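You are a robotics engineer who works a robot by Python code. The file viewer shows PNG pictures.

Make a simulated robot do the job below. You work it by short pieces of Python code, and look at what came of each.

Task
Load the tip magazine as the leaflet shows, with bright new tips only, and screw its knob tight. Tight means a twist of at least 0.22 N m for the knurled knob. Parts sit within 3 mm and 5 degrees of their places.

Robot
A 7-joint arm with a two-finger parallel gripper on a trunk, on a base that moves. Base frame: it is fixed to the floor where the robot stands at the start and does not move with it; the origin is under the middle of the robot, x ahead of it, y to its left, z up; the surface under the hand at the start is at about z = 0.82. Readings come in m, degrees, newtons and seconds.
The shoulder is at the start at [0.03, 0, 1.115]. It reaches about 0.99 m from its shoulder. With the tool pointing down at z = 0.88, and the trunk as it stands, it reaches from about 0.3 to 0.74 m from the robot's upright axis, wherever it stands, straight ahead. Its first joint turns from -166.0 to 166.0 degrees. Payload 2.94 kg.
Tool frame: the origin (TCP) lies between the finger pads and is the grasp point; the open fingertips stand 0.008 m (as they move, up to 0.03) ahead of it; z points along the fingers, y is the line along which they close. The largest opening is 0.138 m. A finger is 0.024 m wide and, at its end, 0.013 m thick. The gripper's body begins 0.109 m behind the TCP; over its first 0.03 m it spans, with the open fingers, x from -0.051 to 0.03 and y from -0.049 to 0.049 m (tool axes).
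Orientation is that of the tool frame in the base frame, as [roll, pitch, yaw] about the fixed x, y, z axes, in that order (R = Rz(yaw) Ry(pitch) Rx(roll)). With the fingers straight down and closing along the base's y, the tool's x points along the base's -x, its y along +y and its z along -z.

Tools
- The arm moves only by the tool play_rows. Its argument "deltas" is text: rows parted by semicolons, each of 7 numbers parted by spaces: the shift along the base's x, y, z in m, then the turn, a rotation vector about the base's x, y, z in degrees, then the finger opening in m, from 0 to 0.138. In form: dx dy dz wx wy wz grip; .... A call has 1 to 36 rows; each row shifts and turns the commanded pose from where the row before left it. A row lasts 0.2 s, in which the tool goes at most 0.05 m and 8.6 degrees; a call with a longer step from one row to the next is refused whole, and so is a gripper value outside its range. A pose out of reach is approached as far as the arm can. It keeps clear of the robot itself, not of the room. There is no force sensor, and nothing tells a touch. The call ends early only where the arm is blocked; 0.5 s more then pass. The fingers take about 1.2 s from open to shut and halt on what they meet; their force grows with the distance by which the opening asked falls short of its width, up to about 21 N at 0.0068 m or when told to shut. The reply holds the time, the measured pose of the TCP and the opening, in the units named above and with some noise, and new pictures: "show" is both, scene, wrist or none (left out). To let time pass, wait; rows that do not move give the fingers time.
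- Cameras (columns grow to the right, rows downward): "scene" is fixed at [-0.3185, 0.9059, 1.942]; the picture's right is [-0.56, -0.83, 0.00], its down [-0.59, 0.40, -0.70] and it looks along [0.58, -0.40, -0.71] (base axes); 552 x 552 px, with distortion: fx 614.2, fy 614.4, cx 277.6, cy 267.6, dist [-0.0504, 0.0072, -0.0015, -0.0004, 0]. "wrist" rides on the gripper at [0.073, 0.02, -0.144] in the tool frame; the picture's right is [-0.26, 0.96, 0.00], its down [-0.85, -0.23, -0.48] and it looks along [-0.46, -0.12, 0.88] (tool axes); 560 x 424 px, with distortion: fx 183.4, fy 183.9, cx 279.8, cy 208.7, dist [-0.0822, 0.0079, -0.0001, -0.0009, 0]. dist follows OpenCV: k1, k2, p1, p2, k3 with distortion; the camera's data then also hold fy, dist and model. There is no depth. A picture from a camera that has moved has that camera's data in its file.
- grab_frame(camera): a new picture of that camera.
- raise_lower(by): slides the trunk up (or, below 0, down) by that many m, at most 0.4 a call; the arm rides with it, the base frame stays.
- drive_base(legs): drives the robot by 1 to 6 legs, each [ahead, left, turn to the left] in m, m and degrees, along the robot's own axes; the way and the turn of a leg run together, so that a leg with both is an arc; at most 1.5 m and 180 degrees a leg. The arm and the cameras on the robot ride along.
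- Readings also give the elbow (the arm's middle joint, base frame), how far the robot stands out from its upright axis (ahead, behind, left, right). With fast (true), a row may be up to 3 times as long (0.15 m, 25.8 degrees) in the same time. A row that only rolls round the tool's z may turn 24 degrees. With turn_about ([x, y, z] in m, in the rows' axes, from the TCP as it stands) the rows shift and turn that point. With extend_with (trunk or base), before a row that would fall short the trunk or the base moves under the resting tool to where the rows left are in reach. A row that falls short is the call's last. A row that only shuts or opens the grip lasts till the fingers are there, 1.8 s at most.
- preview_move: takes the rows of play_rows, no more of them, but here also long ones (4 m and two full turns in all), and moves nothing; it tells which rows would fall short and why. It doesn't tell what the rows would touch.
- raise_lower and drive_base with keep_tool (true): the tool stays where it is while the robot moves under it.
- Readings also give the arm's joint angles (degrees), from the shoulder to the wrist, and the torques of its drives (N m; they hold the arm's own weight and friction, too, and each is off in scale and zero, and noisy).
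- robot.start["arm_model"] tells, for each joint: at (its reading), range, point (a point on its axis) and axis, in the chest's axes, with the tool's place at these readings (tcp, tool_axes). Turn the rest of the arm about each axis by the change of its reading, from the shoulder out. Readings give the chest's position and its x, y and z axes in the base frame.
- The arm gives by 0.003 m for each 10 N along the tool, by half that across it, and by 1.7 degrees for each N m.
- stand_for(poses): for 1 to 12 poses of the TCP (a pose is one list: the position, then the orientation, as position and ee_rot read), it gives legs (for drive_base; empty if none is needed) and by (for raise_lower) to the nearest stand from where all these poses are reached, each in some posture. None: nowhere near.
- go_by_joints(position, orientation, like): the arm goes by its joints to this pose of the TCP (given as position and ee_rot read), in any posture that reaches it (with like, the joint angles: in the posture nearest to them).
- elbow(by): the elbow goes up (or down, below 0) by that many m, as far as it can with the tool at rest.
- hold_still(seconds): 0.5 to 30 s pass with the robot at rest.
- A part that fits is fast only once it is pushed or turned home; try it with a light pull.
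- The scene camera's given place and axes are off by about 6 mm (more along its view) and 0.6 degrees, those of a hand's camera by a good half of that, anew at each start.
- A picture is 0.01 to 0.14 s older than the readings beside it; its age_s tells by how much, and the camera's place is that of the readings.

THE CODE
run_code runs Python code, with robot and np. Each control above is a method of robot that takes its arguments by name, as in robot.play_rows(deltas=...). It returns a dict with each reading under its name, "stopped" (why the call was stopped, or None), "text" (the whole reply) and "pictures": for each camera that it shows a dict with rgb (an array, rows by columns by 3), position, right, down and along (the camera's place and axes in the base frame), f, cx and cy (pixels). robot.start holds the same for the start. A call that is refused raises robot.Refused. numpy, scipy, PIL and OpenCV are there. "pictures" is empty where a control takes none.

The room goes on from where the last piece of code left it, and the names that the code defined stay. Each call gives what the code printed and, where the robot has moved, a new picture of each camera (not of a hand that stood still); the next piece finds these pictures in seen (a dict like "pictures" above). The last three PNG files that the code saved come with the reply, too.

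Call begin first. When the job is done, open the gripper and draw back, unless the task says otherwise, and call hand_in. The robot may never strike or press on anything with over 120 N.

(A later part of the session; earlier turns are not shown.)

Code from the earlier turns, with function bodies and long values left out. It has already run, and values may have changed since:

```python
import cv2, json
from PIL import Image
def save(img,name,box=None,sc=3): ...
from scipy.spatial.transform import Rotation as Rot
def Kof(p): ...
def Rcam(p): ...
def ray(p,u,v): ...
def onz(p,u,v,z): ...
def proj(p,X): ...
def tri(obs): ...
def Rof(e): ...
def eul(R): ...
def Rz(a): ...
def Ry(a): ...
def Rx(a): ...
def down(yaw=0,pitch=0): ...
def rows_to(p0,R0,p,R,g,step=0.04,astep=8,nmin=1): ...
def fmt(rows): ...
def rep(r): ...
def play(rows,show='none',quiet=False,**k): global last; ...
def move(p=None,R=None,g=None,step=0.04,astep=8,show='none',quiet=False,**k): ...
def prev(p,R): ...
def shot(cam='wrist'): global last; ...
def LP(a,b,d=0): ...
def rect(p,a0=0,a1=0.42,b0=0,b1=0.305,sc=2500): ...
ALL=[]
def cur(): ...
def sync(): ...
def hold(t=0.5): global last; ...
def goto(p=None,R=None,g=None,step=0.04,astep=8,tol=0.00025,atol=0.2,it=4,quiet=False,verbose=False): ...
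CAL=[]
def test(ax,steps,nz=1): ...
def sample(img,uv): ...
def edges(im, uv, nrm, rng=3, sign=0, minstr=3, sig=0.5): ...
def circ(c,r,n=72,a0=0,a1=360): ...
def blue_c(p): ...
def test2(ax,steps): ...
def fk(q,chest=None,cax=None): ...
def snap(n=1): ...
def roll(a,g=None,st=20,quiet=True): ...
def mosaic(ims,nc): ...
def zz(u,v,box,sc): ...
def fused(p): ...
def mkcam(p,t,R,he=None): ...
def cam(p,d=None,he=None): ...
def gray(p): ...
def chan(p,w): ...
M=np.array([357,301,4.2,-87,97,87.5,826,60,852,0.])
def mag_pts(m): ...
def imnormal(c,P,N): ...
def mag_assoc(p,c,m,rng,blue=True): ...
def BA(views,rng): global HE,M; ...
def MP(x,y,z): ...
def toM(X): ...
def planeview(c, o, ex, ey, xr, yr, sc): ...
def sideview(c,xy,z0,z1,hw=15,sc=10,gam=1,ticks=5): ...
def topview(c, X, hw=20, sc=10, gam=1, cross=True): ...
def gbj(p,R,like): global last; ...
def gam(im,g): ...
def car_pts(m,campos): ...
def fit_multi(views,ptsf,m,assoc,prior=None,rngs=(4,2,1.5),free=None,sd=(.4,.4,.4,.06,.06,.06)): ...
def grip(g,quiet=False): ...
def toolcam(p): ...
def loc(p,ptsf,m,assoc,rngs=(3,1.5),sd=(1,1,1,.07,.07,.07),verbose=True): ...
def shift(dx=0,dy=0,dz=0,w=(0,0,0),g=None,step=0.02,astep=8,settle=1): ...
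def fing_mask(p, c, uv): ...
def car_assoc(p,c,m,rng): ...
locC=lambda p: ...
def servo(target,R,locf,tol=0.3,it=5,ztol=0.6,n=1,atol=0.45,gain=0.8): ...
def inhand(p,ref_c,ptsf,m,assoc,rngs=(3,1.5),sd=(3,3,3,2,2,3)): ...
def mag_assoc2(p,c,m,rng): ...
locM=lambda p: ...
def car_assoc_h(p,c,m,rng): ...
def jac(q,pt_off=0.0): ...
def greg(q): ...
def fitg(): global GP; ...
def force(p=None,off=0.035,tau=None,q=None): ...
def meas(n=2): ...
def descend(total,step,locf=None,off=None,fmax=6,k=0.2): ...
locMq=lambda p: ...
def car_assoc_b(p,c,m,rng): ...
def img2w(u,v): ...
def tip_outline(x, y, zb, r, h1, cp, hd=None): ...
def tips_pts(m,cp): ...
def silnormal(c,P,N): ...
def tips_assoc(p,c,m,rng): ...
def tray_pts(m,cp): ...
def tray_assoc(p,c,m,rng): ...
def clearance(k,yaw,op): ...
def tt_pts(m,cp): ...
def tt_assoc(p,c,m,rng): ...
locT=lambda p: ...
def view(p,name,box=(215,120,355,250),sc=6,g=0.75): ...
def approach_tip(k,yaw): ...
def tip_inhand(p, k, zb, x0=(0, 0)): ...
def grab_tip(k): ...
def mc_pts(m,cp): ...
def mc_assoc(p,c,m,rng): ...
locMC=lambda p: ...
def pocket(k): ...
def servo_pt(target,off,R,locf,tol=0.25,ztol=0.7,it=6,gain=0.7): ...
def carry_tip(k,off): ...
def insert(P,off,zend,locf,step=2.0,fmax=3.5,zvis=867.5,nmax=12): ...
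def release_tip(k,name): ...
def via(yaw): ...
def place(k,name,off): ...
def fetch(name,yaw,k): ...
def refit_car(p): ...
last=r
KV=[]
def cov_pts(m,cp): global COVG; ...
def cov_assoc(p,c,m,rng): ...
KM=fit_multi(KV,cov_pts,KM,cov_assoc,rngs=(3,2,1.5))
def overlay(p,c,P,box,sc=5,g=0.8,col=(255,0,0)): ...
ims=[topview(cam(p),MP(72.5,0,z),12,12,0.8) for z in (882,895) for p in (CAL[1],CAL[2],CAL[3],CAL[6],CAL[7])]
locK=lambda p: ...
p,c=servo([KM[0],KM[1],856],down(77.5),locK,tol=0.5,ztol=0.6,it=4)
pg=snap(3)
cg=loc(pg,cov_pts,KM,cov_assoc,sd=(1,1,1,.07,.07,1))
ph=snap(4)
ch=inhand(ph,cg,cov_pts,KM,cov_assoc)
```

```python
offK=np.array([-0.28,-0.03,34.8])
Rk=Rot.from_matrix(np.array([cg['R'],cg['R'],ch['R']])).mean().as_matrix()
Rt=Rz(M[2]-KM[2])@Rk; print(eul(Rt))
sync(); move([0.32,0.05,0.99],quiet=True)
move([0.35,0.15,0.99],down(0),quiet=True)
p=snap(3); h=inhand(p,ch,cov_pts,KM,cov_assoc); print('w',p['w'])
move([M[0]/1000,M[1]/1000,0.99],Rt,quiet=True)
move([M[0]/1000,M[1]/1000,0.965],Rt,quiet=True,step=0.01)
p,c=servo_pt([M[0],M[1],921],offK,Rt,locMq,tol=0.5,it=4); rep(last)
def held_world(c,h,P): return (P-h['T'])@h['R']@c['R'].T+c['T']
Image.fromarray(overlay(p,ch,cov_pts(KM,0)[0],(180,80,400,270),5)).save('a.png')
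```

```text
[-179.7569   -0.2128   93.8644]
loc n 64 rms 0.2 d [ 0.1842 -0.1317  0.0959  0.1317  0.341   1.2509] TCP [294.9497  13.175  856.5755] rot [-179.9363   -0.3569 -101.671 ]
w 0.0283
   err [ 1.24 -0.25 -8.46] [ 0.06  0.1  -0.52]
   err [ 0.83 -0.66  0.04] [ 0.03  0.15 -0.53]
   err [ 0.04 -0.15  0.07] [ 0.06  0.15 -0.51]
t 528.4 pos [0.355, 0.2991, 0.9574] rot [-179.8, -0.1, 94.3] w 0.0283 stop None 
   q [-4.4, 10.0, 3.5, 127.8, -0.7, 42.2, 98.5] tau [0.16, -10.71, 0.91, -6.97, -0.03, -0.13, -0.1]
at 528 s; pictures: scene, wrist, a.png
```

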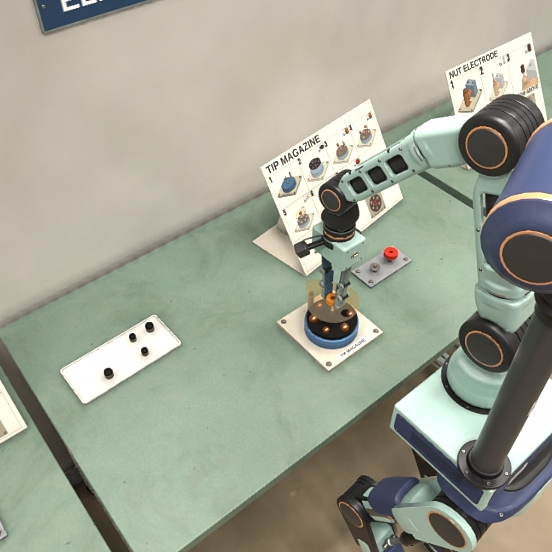

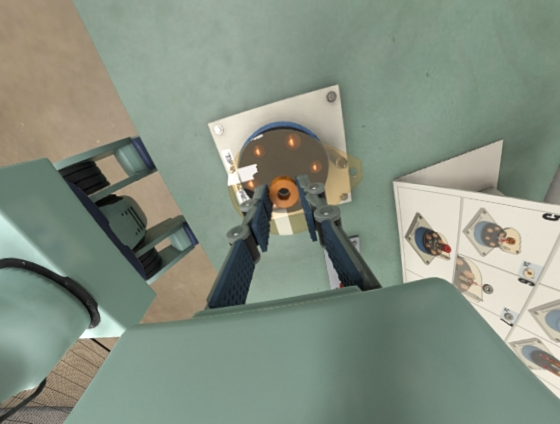

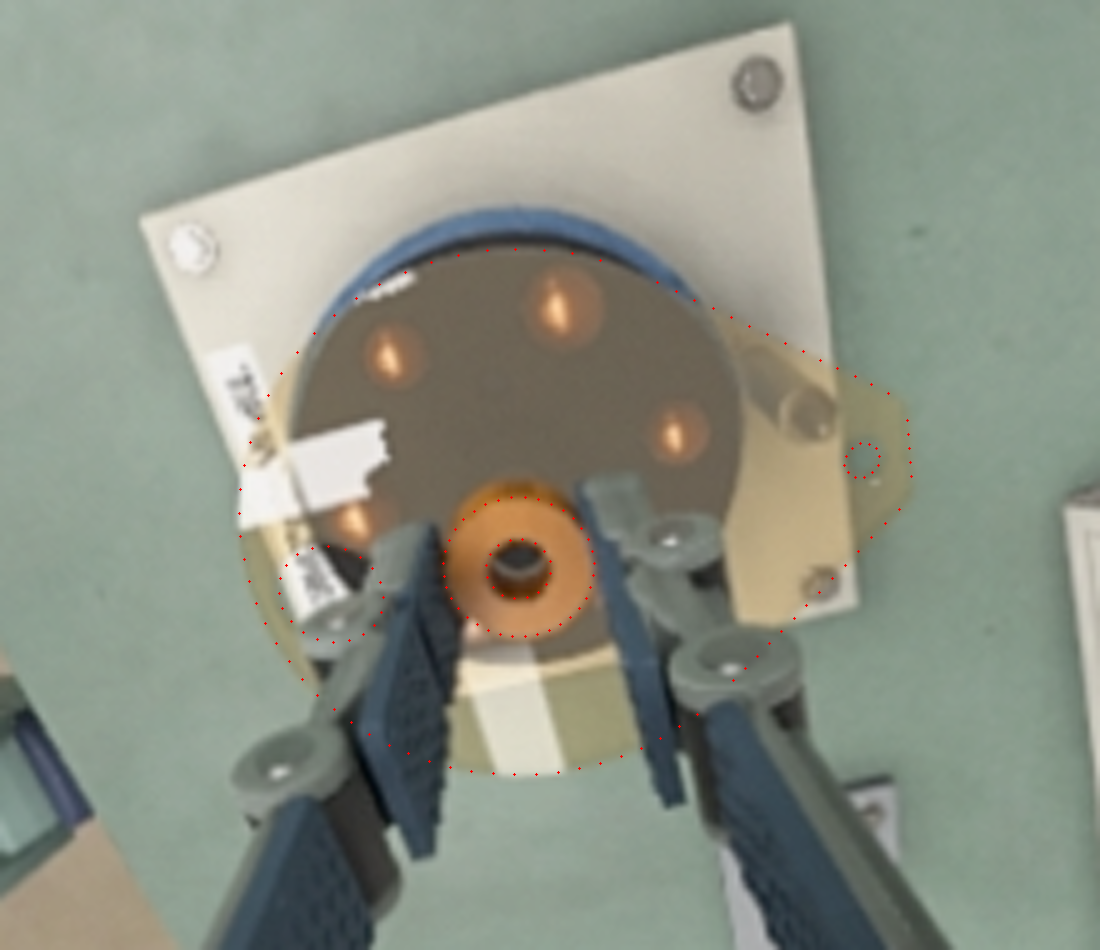

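```python
def cov_assoc2(p,c,m,rng):
    P,N=cov_pts(m,c['position']);a,n=imnormal(c,P,N);G=COVG
    e1,ok1,s=edges(chan(p,[1,0,-0.5]),a,n,rng,-1,10)
    e2,ok2,s=edges(chan(p,[0.6,0.15,-0.75]),a,n,rng,-1,2.5,sig=0.7)
    hub=G<2;e=np.where(hub[:,None],e1,e2);ok=np.where(hub,ok1,ok2)
    ins=sample(p['rgb'],e-1.7*n);out=sample(p['rgb'],e+1.7*n)
    g_in=ins@[.3,.59,.11];g_out=out@[.3,.59,.11]
    facing=((c['position']-P)*N).sum(1)>0
    ok&=np.where(hub,~facing,(np.abs(g_in-g_out)<28))
    return e,n,ok&~fing_mask(p,c,a)
def cover_state(p,verbose=True):
    global hK
    c=locMq(p);h=inhand(p,hK,cov_pts,KM,cov_assoc2,rngs=(2.5,1.5,1.2),sd=(.4,.3,.5,.5,.8,3));hK=h
    a=np.radians(KM[2]);P=np.array([[KM[0],KM[1],821],[KM[0]+72*np.cos(a),KM[1]+72*np.sin(a),821]])/1000
    W=held_world(c,h,P);b=toM(W[0]);t=toM(W[1]);yaw=np.degrees(np.arctan2(*(t-b)[[1,0]]))
    print('centre',np.round(b,2),'hole',np.round(t,2),'yaw',round(yaw,2),'F',np.round(force(p),2));return c,h,b,t,yaw
hK=h
shift(dz=-16,step=0.004)
p=snap(4);c,h,b,t,yaw=cover_state(p)
Image.fromarray(overlay(p,h,cov_pts(KM,0)[0],(180,80,400,270),5)).save('a.png')
```

```text
loc n 64 rms 0.32 d [-0.0067 -0.0267 -0.471   0.1054 -0.1961 -1.3271] TCP [294.9431  13.1484 856.1044] rot [-179.7672   -0.212  -102.999 ]
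centre [  0.34   0.18 904.77] hole [ 72.34   1.1  904.89] yaw 0.73 F [-0.1  -0.    0.78 -0.    0.   -0.  ]
at 530 s; pictures: scene, wrist, a.png
```

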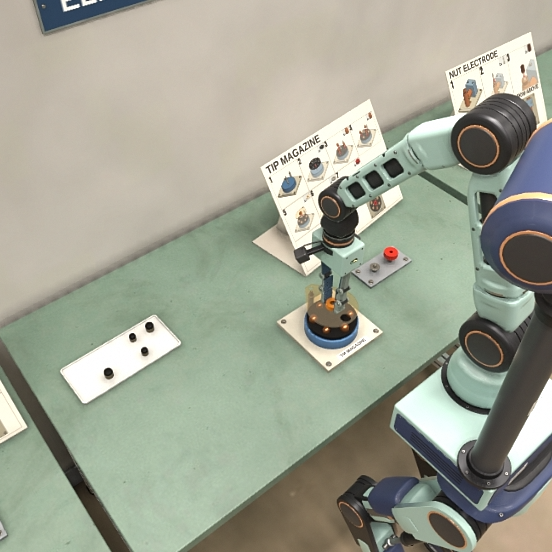

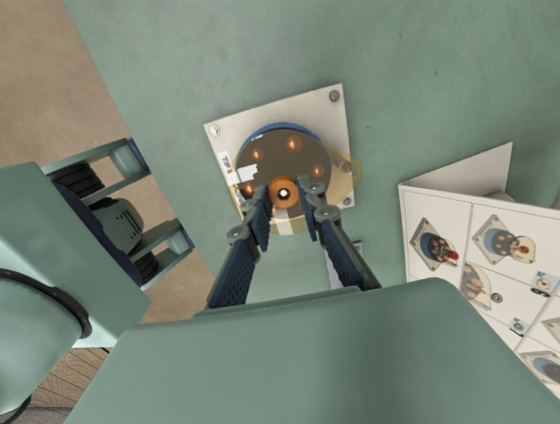

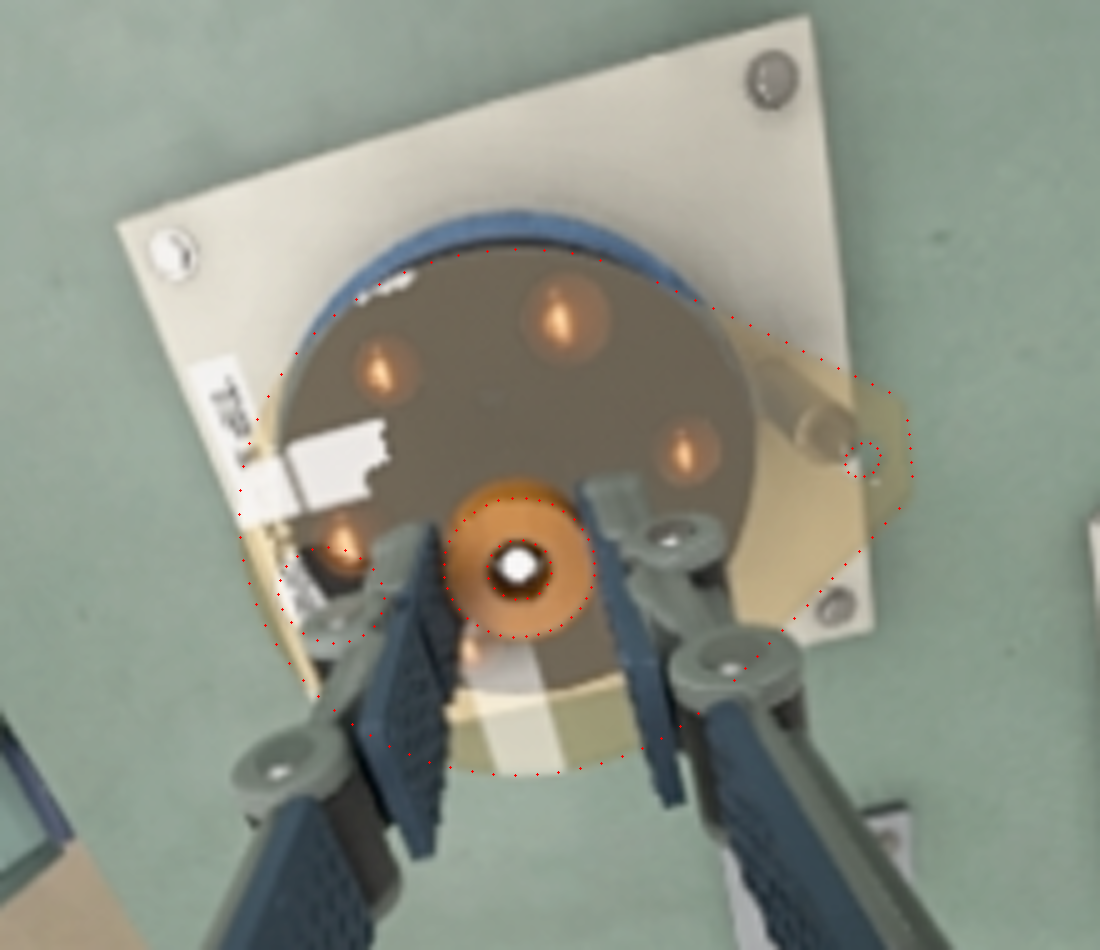

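```python
def tailview(p,h,sc=12):
    c=dict(h);c['rgb']=p['rgb'];a=np.radians(KM[2]);ex=np.array([np.cos(a),np.sin(a),0]);ey=np.cross([0,0,1.],ex)
    im=planeview(c,np.array([KM[0],KM[1],KM[3]])/1000,ex,ey,(52,90),(-24,24),sc).astype(float)
    ch_=im@[0.6,0.15,-0.75];v=np.clip((ch_-np.percentile(ch_,2))/(np.percentile(ch_,98)-np.percentile(ch_,2)),0,1)*255
    out=[im.astype(np.uint8).copy(),np.dstack([v]*3).astype(np.uint8).copy()]
    P=(cov_pts(KM,0)[0]*1000-[KM[0],KM[1],0]);
    for o in out:
        for x,y in zip(P@ex,P@ey): cv2.circle(o,(int(round((x-52)*sc)),int(round((24-y)*sc))),2,(255,0,0),-1)
    return np.vstack(out)
Image.fromarray(np.hstack([tailview(q,ch,10) for q in (ph,ALL[-2],p)])).save('a.png')
```

```text
at 530 s; pictures: a.png
```

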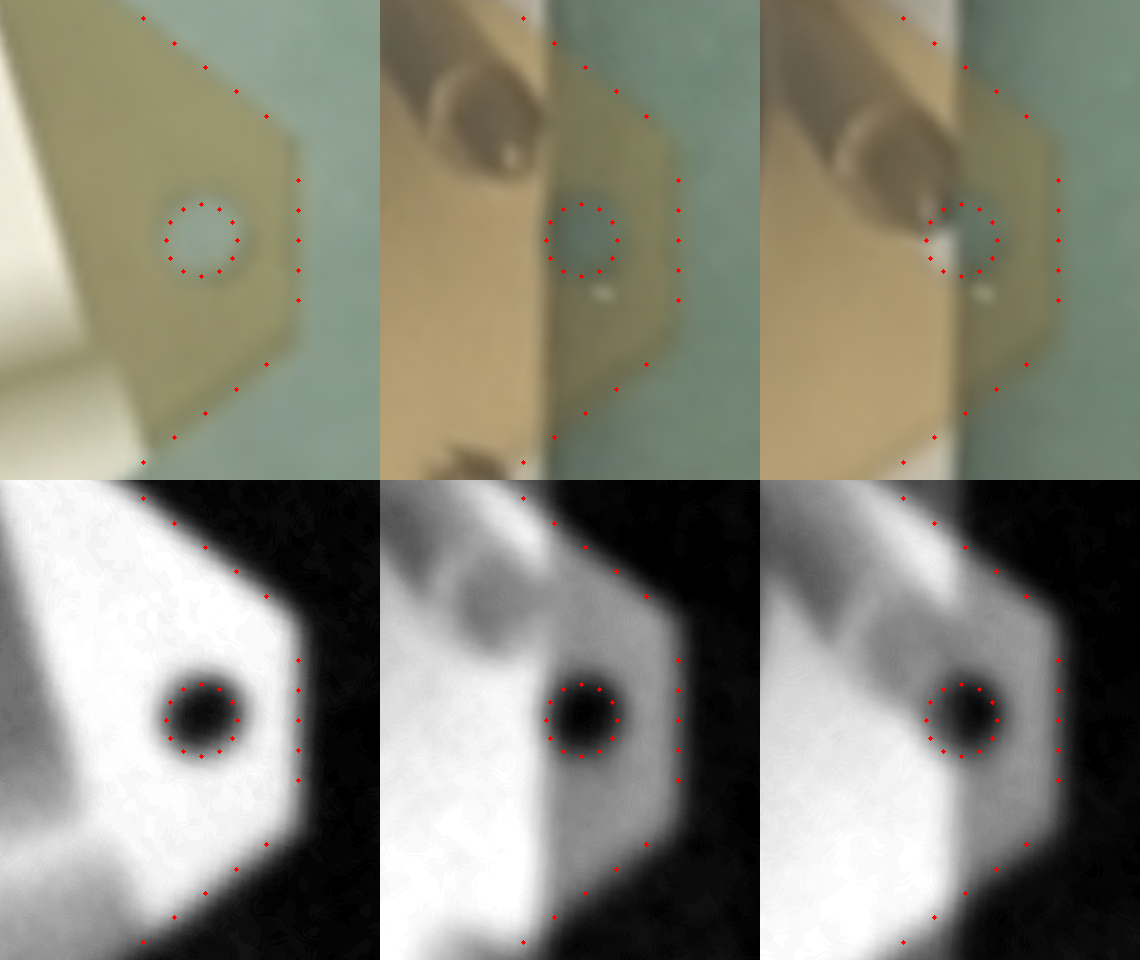

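```python
Rk=Rot.from_matrix(np.array([cg['R'],cg['R'],ch['R']])).mean().as_matrix()
aK=np.radians(KM[2]);tailK=offK+Rk.T@np.array([72*np.cos(aK),72*np.sin(aK),0])
def cstate(p):
    c=locMq(p);b=toM(c['T']+c['R']@offK/1000);t=toM(c['T']+c['R']@tailK/1000);yaw=np.degrees(np.arctan2(*(t-b)[[1,0]]));F=force(p)
    print('centre',np.round(b,2),'hole',np.round(t,2),'yaw',round(yaw,2),'F',np.round(F,2));return c,b,t,yaw,F
def cover_step(dz):
    p=snap(1);c,b,t,yaw,F=cstate(p)
    if F[2]<-5: return False
    lat=np.clip(-0.2*F[:2],-.7,.7) if np.hypot(*F[:2])>0.8 else np.clip(-0.6*(Rz(M[2])@b)[:2],-.7,.7)
    shift(lat[0],lat[1],-dz,w=(0,0,-0.6*yaw if abs(yaw)>0.2 else 0),step=0.002);return True
for dz in (2,1.5,1,0): cover_step(dz)
p=snap(3);cstate(p)
Image.fromarray(tailview(p,ch,10)).save('a.png')
```

```text
centre [  0.34   0.28 905.13] hole [ 72.34   0.9  905.26] yaw 0.49 F [-0.   -0.01  0.02  0.01  0.01 -0.01]
centre [  0.51   0.05 902.79] hole [ 72.51   0.08 902.98] yaw 0.03 F [ 0.02 -0.09 -0.06  0.01 -0.    0.  ]
centre [ -0.34   0.69 901.71] hole [ 71.66   0.7  901.9 ] yaw 0.01 F [-0.04  0.06  0.29  0.01  0.   -0.01]
centre [ -0.47  -0.81 899.77] hole [ 71.53  -0.76 899.93] yaw 0.04 F [-0.03 -0.02 -0.42  0.01  0.    0.01]
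centre [ -0.45  -0.83 899.76] hole [ 71.54  -0.77 899.92] yaw 0.05 F [-0.05  0.03 -0.08  0.   -0.   -0.01]
at 535 s; pictures: scene, wrist, a.png
```

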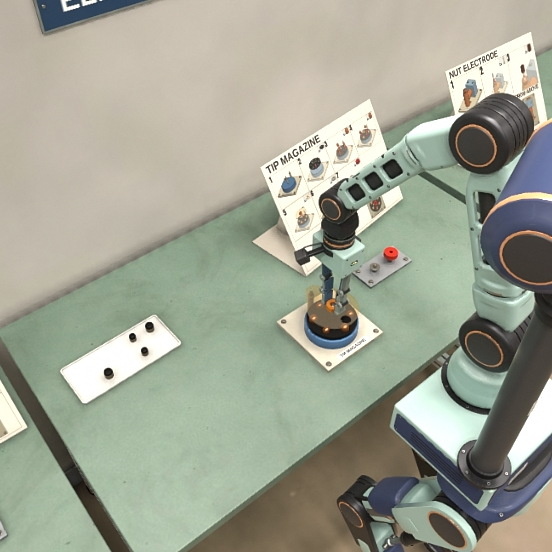

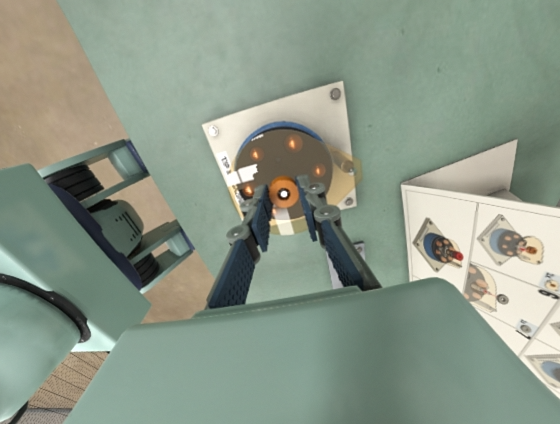

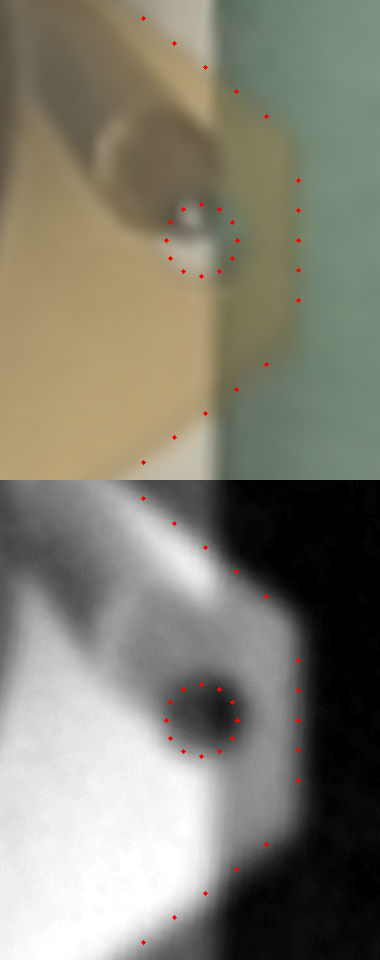

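```python
for dz in (0.7,1.3,2,2,2,2,2,2,2,1.5,1.5,1):
    if not cover_step(dz): break
p=snap(3);cstate(p)
Image.fromarray(overlay(p,ch,cov_pts(KM,0)[0],(180,80,400,270),5)).save('a.png')
```

```text
centre [ -0.45  -0.82 899.79] hole [ 71.55  -0.76 899.94] yaw 0.04 F [-0.01 -0.04 -0.21  0.01 -0.   -0.01]
centre [  0.41   0.39 899.53] hole [ 72.41   0.43 899.74] yaw 0.03 F [-0.05 -0.03 -0.05  0.02 -0.02  0.01]
centre [  0.41   0.38 898.35] hole [ 72.41   0.44 898.52] yaw 0.05 F [ 0.01 -0.03  0.28 -0.   -0.   -0.  ]
centre [ -0.16  -0.33 895.82] hole [ 71.84  -0.31 896.03] yaw 0.02 F [-0.09  0.04  0.06  0.01 -0.    0.  ]
centre [ -0.13  -0.35 893.62] hole [ 71.87  -0.35 893.81] yaw 0.0 F [-0.    0.03  0.12  0.01 -0.    0.01]
centre [ -0.2    0.1  891.99] hole [ 71.8    0.05 892.27] yaw -0.04 F [-0.29  2.34 -0.92 -0.   -0.01  0.02]
centre [ -0.1    0.13 890.55] hole [ 71.9    0.16 890.67] yaw 0.03 F [-0.03  0.28 -0.23  0.02  0.01  0.05]
centre [ -0.22   0.08 888.73] hole [ 71.78   0.11 888.85] yaw 0.02 F [-0.03  0.09  0.13 -0.   -0.    0.  ]
centre [ -0.09   0.06 886.48] hole [ 71.91   0.08 886.61] yaw 0.01 F [-0.11  0.07  0.34  0.01 -0.01  0.  ]
centre [ -0.19   0.08 885.35] hole [ 71.81   0.11 885.56] yaw 0.02 F [-0.09 -0.08  0.25  0.01  0.01  0.  ]
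centre [  0.01   0.1  884.93] hole [ 72.01   0.15 885.19] yaw 0.03 F [ 1.03  0.09 -6.79  0.01 -0.02 -0.02]
centre [  0.01   0.1  884.97] hole [ 72.01   0.14 885.22] yaw 0.04 F [ 0.87  0.07 -6.51  0.01 -0.01  0.  ]
at 548 s; pictures: scene, wrist, a.png
```

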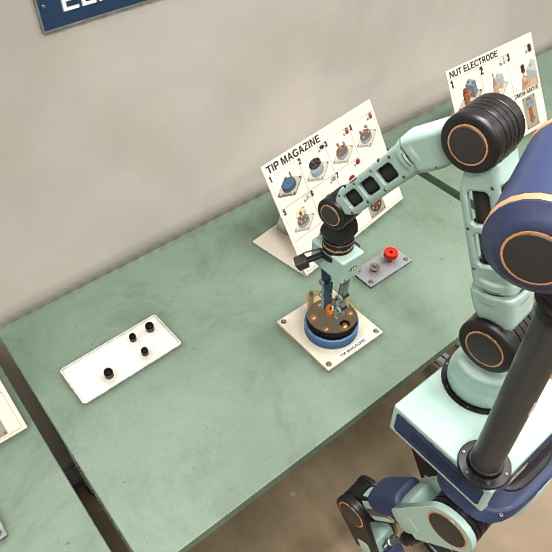

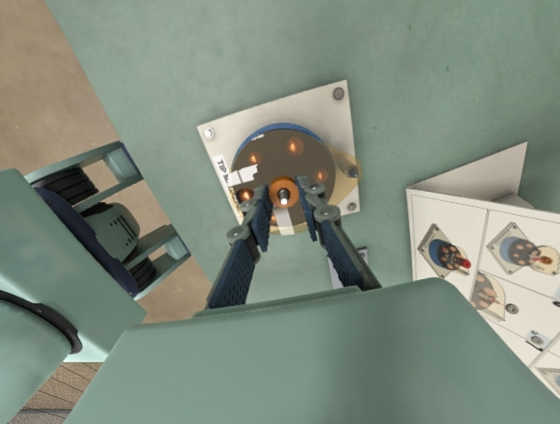

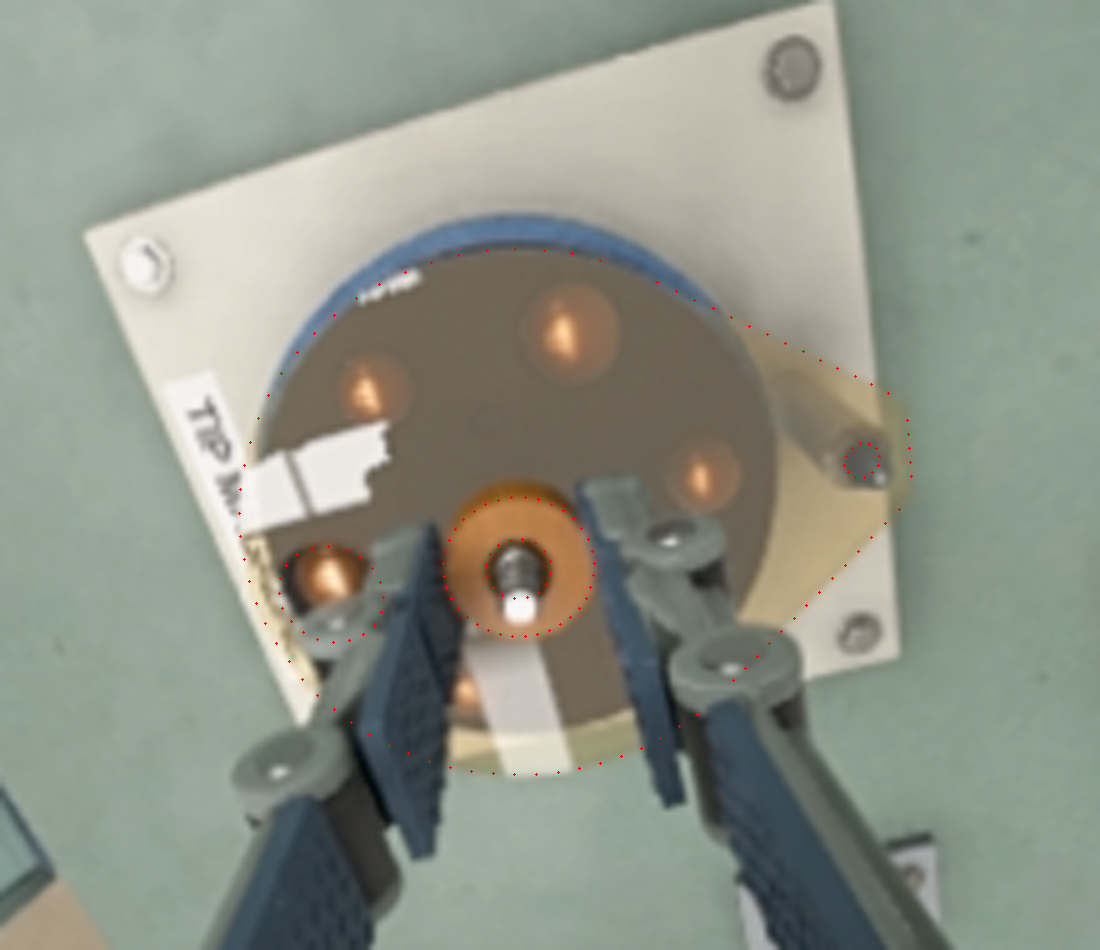

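```python
shift(dz=1.3); print(meas(1))
grip(0.044); shift(dz=15,step=0.005); shift(dz=50,step=0.02); sync()
move([0.36,0.43,0.99],down(-90),g=0.138,quiet=True)
move([0.36,0.43,0.93],down(-90,50),quiet=True)
move([0.36,0.42,0.885],down(-90,58),quiet=True); SV3=snap(5); rep(last)
c=locM(SV3); print(c['position'])
Image.fromarray(sideview(c,MP(0,0,0),840,930,90,7,0.7)).save('a.png')
```

```text
[ 0.3076  0.0912 -3.6502  0.0121 -0.0043  0.0128]
grip 0.044 -> 0.0441 [0.3549, 0.2985, 0.9188] [0.63, -11.02, 1.05, -5.97, 0.03, -0.18, -0.11]
t 556.0 pos [0.3598, 0.419, 0.8839] rot [-179.8, 57.9, 90.1] w 0.1382 stop None 
   q [-46.8, 56.0, -1.3, 87.5, -31.9, 87.5, 156.9] tau [0.41, -20.58, 0.06, -4.98, -0.57, 1.11, -0.09]
loc n 45 rms 0.11 d [ 0.2234  0.7257 -1.5689 -0.0258 -0.0371  0.0206] TCP [359.0487 419.3809 882.9618] rot [-179.8421   57.9602   90.2155]
[0.3753 0.5802 0.8989]
at 556 s; pictures: scene, wrist, a.png
```

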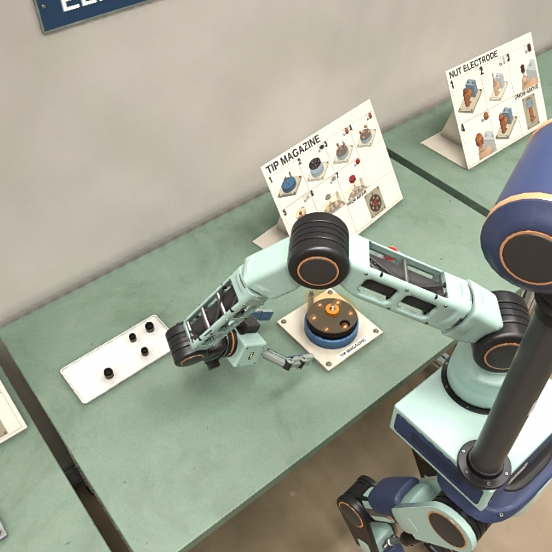

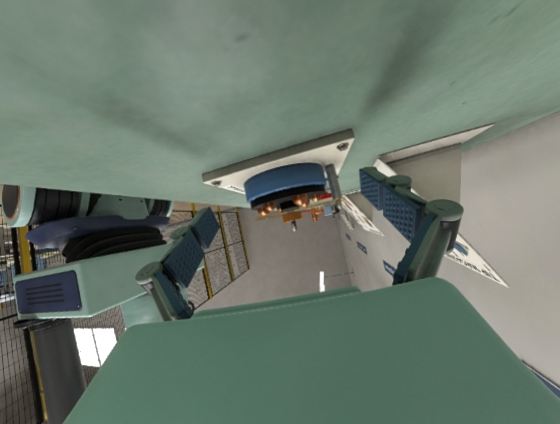

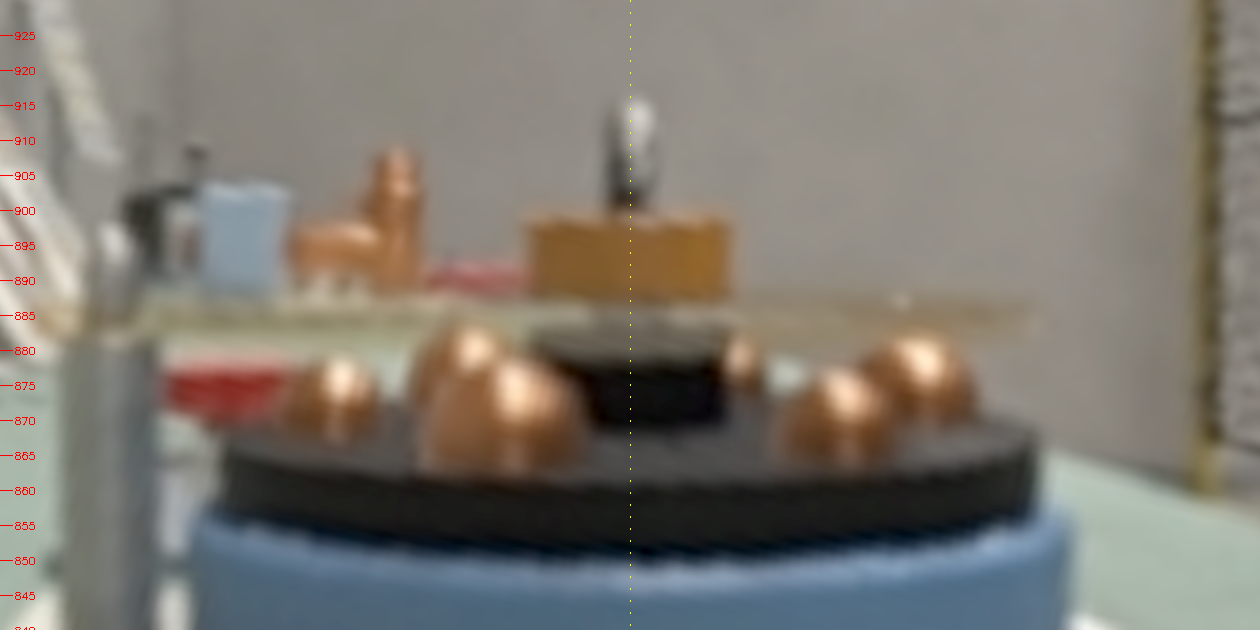

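```python
sync()
move([0.36,0.43,0.97],down(-90,50),quiet=True)
move([0.38,0.33,1.03],down(-30,0),quiet=True)
gbj([0.42,0.10,1.02],down(0),[15,15,0,115,0,50,-15])
WV=[]
move([0.437,0.066,0.96],down(0),g=0.08,quiet=True)
move([0.437,0.066,0.905],down(0),quiet=True);WV.append(snap(4));rep(last)
move([0.437,0.085,0.905],down(-80),quiet=True);WV.append(snap(4));rep(last)
move([0.43,0.066,0.905],down(-140),quiet=True);WV.append(snap(4));rep(last)
roll(140);move([0.437,0.045,0.905],down(85),quiet=True);WV.append(snap(4));rep(last)
move([0.40,0.066,0.93],down(0),g=0.138,quiet=True)
prev([0.40,0.066,0.885],down(0,25));prev([0.40,0.0,0.885],down(60,45))
Image.fromarray(mosaic([planeview(cam(p),[0.437,0.066,0.85],[0,-1,0],[1,0,0],(-80,80),(-50,50),4) for p in WV],2)).save('a.png')
```

```text
t 561.3 pos [0.4197, 0.0987, 1.0198] rot [179.6, -0.1, 179.8] w 0.1382 stop None 
   q [18.3, 14.2, -3.6, 109.3, 1.5, 56.7, -17.8] tau [-0.2, -13.18, 0.56, -7.57, -0.11, -0.19, -0.05]
t 563.6 pos [0.4348, 0.0688, 0.9052] rot [179.9, -0.1, 180.0] w 0.0803 stop None 
   q [21.1, 28.2, -3.9, 110.6, 2.8, 41.5, -22.0] tau [0.25, -15.94, 0.57, -6.68, -0.03, -0.08, -0.09]
t 566.7 pos [0.437, 0.0854, 0.906] rot [-179.9, 0.0, 100.1] w 0.0803 stop None 
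   q [3.8, 29.3, -22.6, 111.5, 16.2, 42.3, 48.6] tau [0.39, -14.91, -0.69, -6.55, -0.06, -0.13, -0.11]
t 569.2 pos [0.429, 0.0659, 0.9048] rot [-179.9, 0.1, 39.9] w 0.0803 stop None 
   q [-4.8, 32.6, -36.9, 111.7, 27.3, 44.7, 97.0] tau [0.11, -14.59, -1.94, -6.39, -0.05, -0.15, -0.1]
t 574.3 pos [0.435, 0.0443, 0.904] rot [-180.0, -0.3, -95.0] w 0.0803 stop None 
   q [40.1, 30.0, 16.1, 109.0, -12.2, 42.5, -97.4] tau [0.05, -15.52, 2.02, -6.79, -0.05, -0.13, -0.05]
every row is in reach
every row is in reach
at 577 s; pictures: scene, wrist, a.png
```

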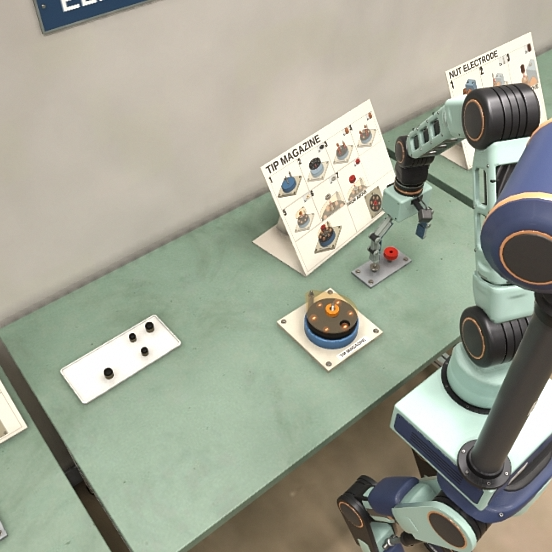

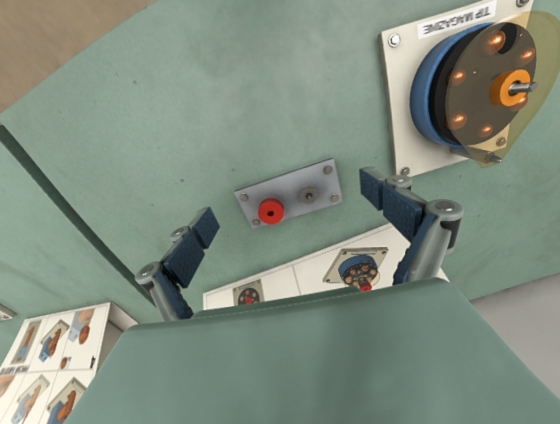

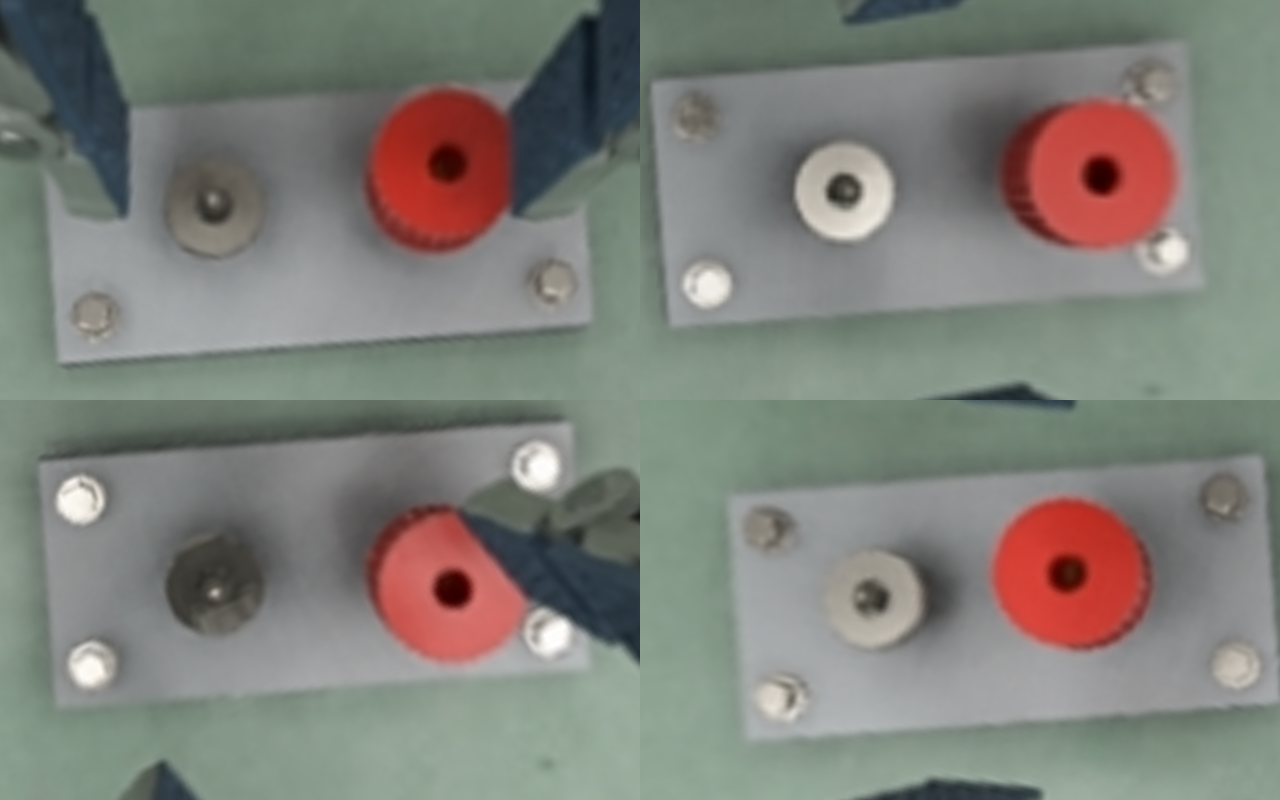

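```python
move([0.39,-0.01,0.94],down(45,0),quiet=True)
move([0.39,-0.01,0.92],down(45,50),quiet=True)
move([0.40,0.005,0.885],down(45,50),step=0.015,quiet=True);WS=snap(5);rep(last);print(force(WS))
c=cam(WS);print(c['position'])
Image.fromarray(np.hstack([sideview(c,[0.4365,0.0925],812,880,25,11,0.8,2),sideview(c,[0.4405,0.037],812,880,25,11,0.8,2)])).save('a.png')
```

```text
t 582.0 pos [0.3978, 0.0061, 0.886] rot [179.8, 49.9, -135.0] w 0.138 stop None 
   q [84.1, 45.2, 28.3, 114.3, 43.0, 45.2, -138.2] tau [0.23, -15.96, 4.5, -4.3, 0.54, 0.84, -0.07]
[ 0.1854  0.3926 -0.3567  0.0051 -0.0516 -0.0737]
[ 0.2749 -0.094   0.9247]
at 582 s; pictures: scene, wrist, a.png
```

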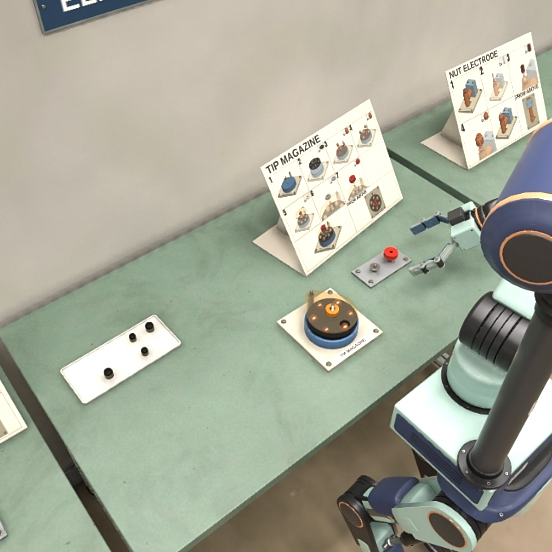

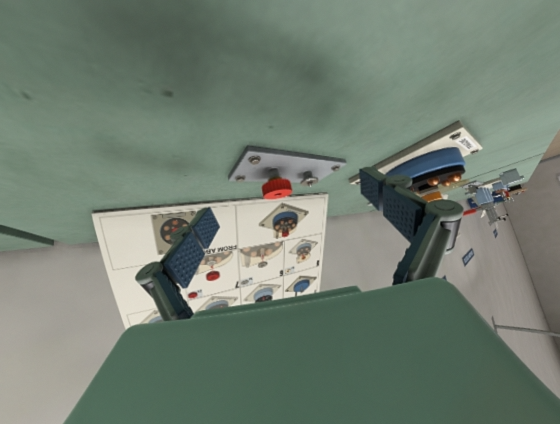

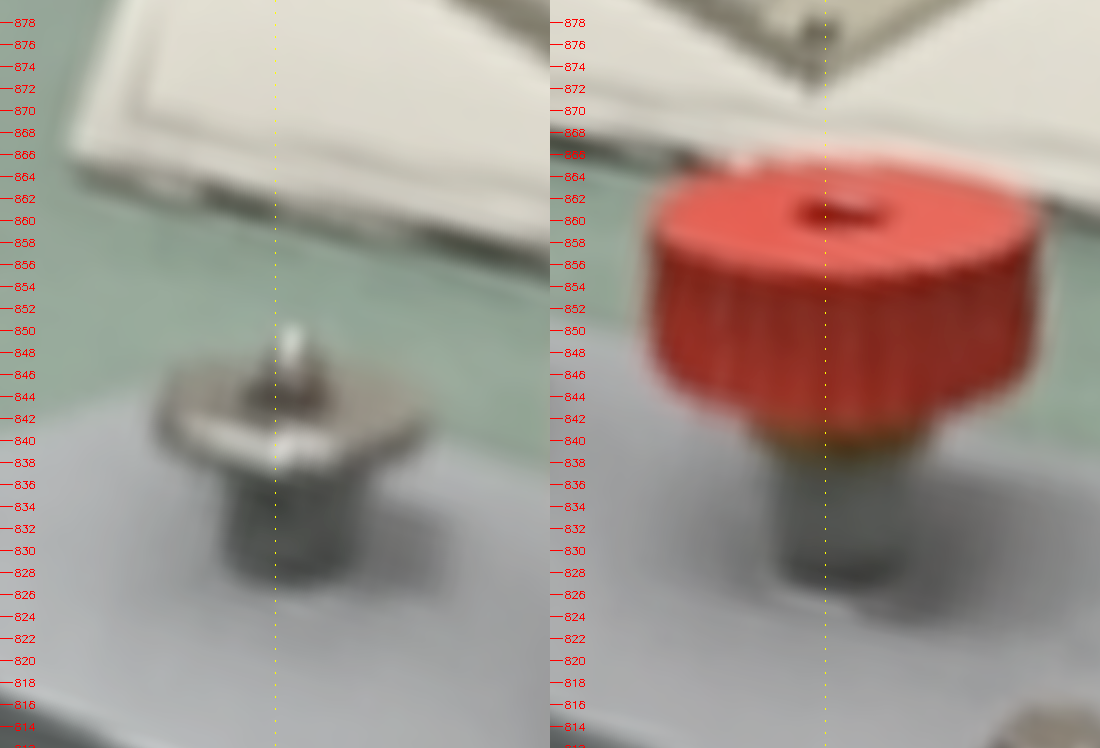

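```python
move([0.39,-0.01,0.94],down(45,50),quiet=True);move([0.40,0.03,0.98],down(30,0),quiet=True)
# holder: cx,cy,yaw,hx,hy,ztop, washer x,y,z,r, knob x,y,z,r, rhole
HM=np.array([438,66,4.2,35,75,827, 436.5,91.5,843,12, 440.5,35.5,860.5,18,4.])
def hol_pts(m,cp):
    c=np.array([m[0],m[1],0]);R=Rz(m[2]);s=np.linspace(0.06,0.94,14)[:,None]
    cs=np.array([[-m[3],-m[4],m[5]],[m[3],-m[4],m[5]],[m[3],m[4],m[5]],[-m[3],m[4],m[5]]]);P=[];N=[]
    for i in range(4):
        a,b=cs[i],cs[(i+1)%4];P.append(a+s*(b-a));t=(b-a)/np.linalg.norm(b-a);N.append(np.tile([t[1],-t[0],0],(len(s),1)))
    P=[np.vstack(P)@R.T+c];N=[np.vstack(N)@R.T]
    C=circ([0,0,0],1,32);P.append(C*m[9]+m[6:9]);N.append(C)
    C=circ([0,0,0],1,40);P.append(C*m[13]+m[10:13]);N.append(C)
    C=circ([0,0,0],1,12);P.append(C*m[14]+m[10:13]);N.append(-C)
    return np.vstack(P)/1000,np.vstack(N)
HG=np.r_[np.zeros(56),np.ones(32),np.full(40,2),np.full(12,3)];HUSE={0:True,1:True,2:True,3:True}
def hol_assoc(p,c,m,rng):
    P,N=hol_pts(m,0);a,n=imnormal(c,P,N);facing=((c['position']-P)*N).sum(1)>0
    e0,ok0,_=edges(chan(p,[.5,-.3,.8]),a,n,rng,-1,5)
    out=sample(p['rgb'],e0+2.5*n);ins=sample(p['rgb'],e0-2.5*n);ok0&=(out[:,1]>out[:,0]+6)&(out[:,1]>out[:,2]+2)&(ins[:,2]>=ins[:,1]-3)&(ins[:,2]>100)&~facing
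    e1,ok1,_=edges(gray(p),a,n,min(rng,2),0,12);ok1&=~facing
    e2,ok2,_=edges(chan(p,[0,.8,.2]),a,n,rng,1,12);ok2&=~facing
    e3,ok3,_=edges(chan(p,[1,0,0]),a,n,rng,-1,15)
    e=np.choose(HG.astype(int)[:,None],[e0,e1,e2,e3]);ok=np.choose(HG.astype(int),[ok0,ok1,ok2,ok3])
    ok&=np.array([HUSE[int(g)] for g in HG])
    return e,n,ok&~fing_mask(p,c,a)
HM=fit_multi(WV+[WS],hol_pts,HM,hol_assoc,rngs=(4,2.5,1.5,1.5))
for p in WV+[WS]:print(p['d'])
Image.fromarray(mosaic([overlay(p,cam(p),hol_pts(HM,0)[0],(215,120,355,240),4) for p in WV+[WS]],3)).save('a.png')
```

```text
cost 61.6 n 351 m [440.4658  64.495    4.2028  34.3664  74.4006 827.8182 438.5379  92.5582 842.7635  12.6893 442.5445  36.3646 859.6577  17.5493   4.4438] sd [0.2108 0.2221 0.0832 0.0994 0.1748 0.4088 0.2267 0.2215 0.4312 0.0992 0.2042 0.2092 0.3341 0.072  0.0536]
[ 0.5273 -0.3315 -0.2224 -0.0124 -0.0117  0.0061]
[-0.6269 -0.2866  0.2446 -0.0093  0.0175  0.0076]
[ 0.1187  0.4289  0.1644  0.0025 -0.0089 -0.0342]
[ 0.1473  0.1835  0.1808 -0.004   0.0007  0.0156]
[-0.1664  0.0057 -0.3674  0.0053  0.012   0.0047]
at 585 s; pictures: scene, wrist, a.png
```

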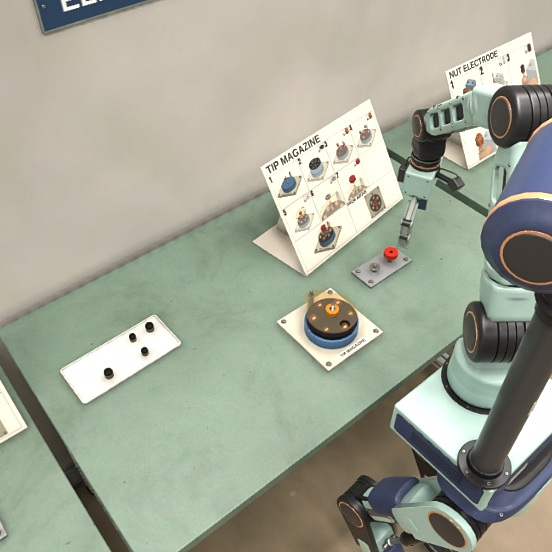

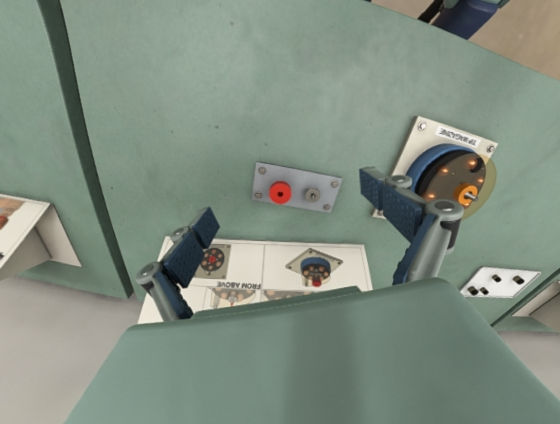

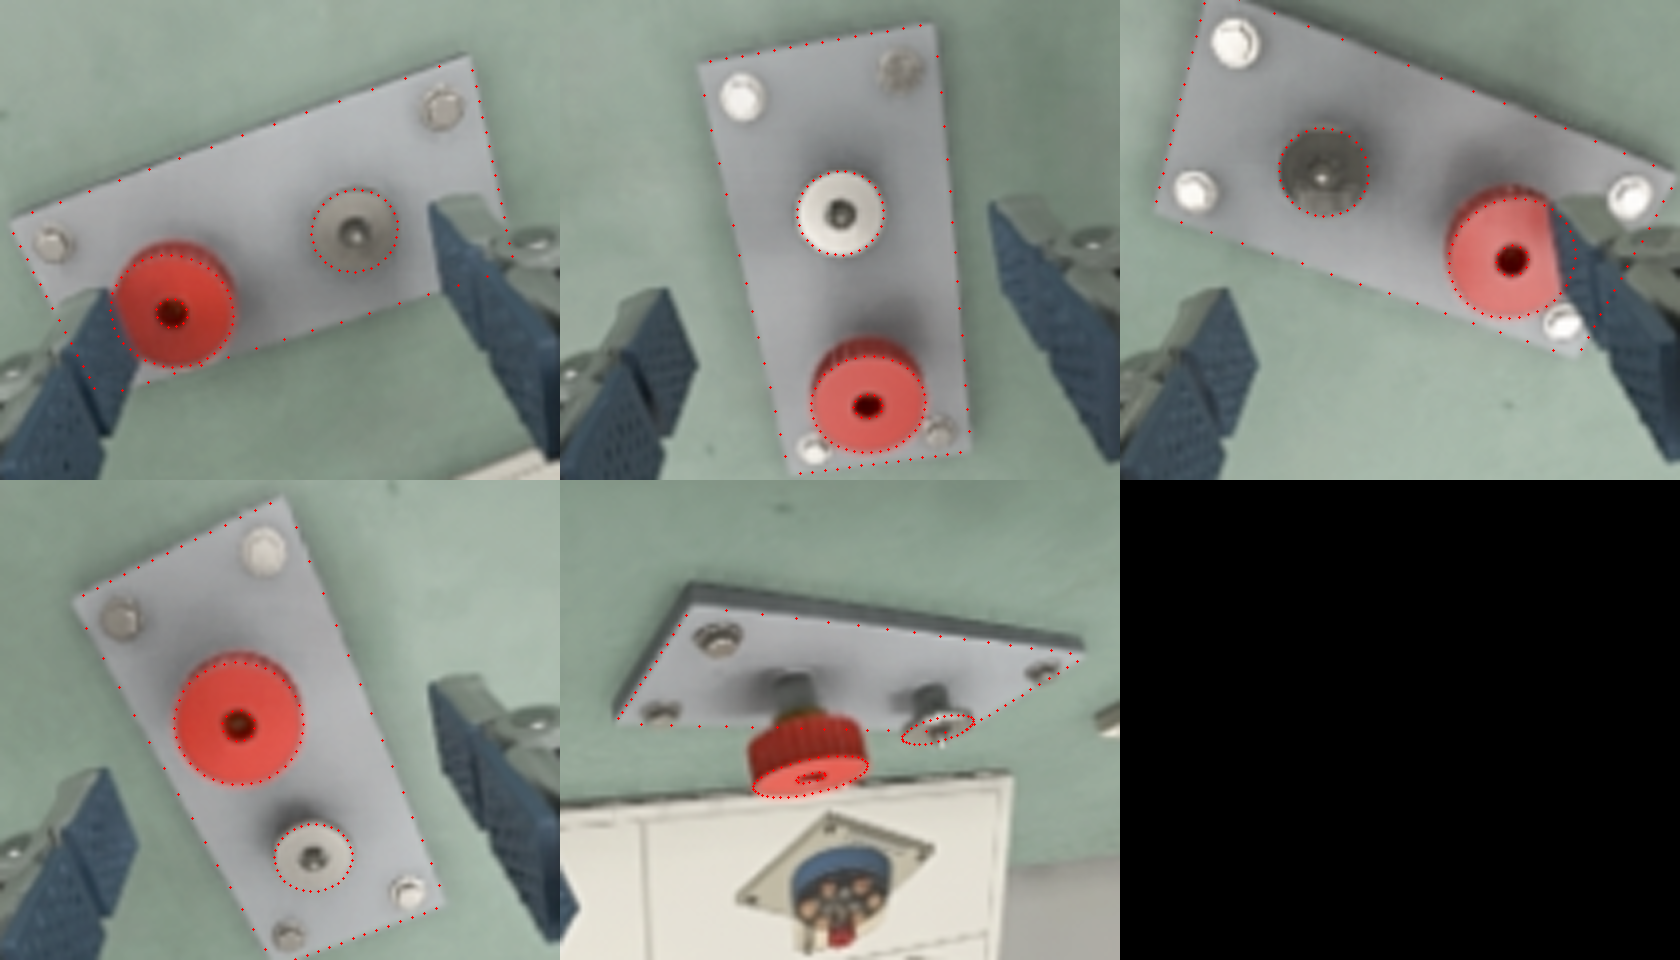

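```python
locH=lambda p:loc(p,hol_pts,HM,hol_assoc,verbose=False)
sync();gbj([0.43,0.09,0.98],down(0),[15,15,0,115,0,50,-15])
move([HM[6]/1000,HM[7]/1000,0.93],down(-60),g=0.036,quiet=True)
move([HM[6]/1000,HM[7]/1000,0.895],down(-60),step=0.012,quiet=True)
p,c=servo([HM[6],HM[7],890],down(-60),locH,tol=0.8,ztol=2,it=3)
shift(dz=871-c['T'][2]*1000,step=0.006)
p,c=servo([HM[6],HM[7],868],down(-60),locH,tol=0.45,ztol=0.6,it=5,gain=0.7);print(force(p))
Image.fromarray(overlay(p,c,hol_pts(HM,0)[0],(215,120,355,260),6)).save('a.png')
```

```text
t 586.0 pos [0.4294, 0.0902, 0.979] rot [-179.9, 0.0, -180.0] w 0.138 stop None 
   q [21.7, 19.0, -0.3, 109.9, 0.0, 51.1, -17.4] tau [0.68, -14.26, 1.06, -7.23, 0.04, -0.22, -0.12]
   err [-0.79 -0.19 -4.09] [ 0.02 -0.1  -0.01]
   err [-0.43  0.76 -0.71] [ 0.03 -0.1  -0.04]
   err [ 0.34  0.28 -0.57] [ 0.05 -0.1  -0.05]
   err [ 0.48  0.83 -3.59] [-0.   -0.11 -0.03]
   err [0.76 0.53 0.07] [ 0.06 -0.11 -0.06]
   err [ 0.08 -0.1   0.31] [ 0.07 -0.1  -0.04]
[-0.1089  0.0979 -0.5493  0.0122 -0.0207  0.0098]
at 596 s; pictures: scene, wrist, a.png
```

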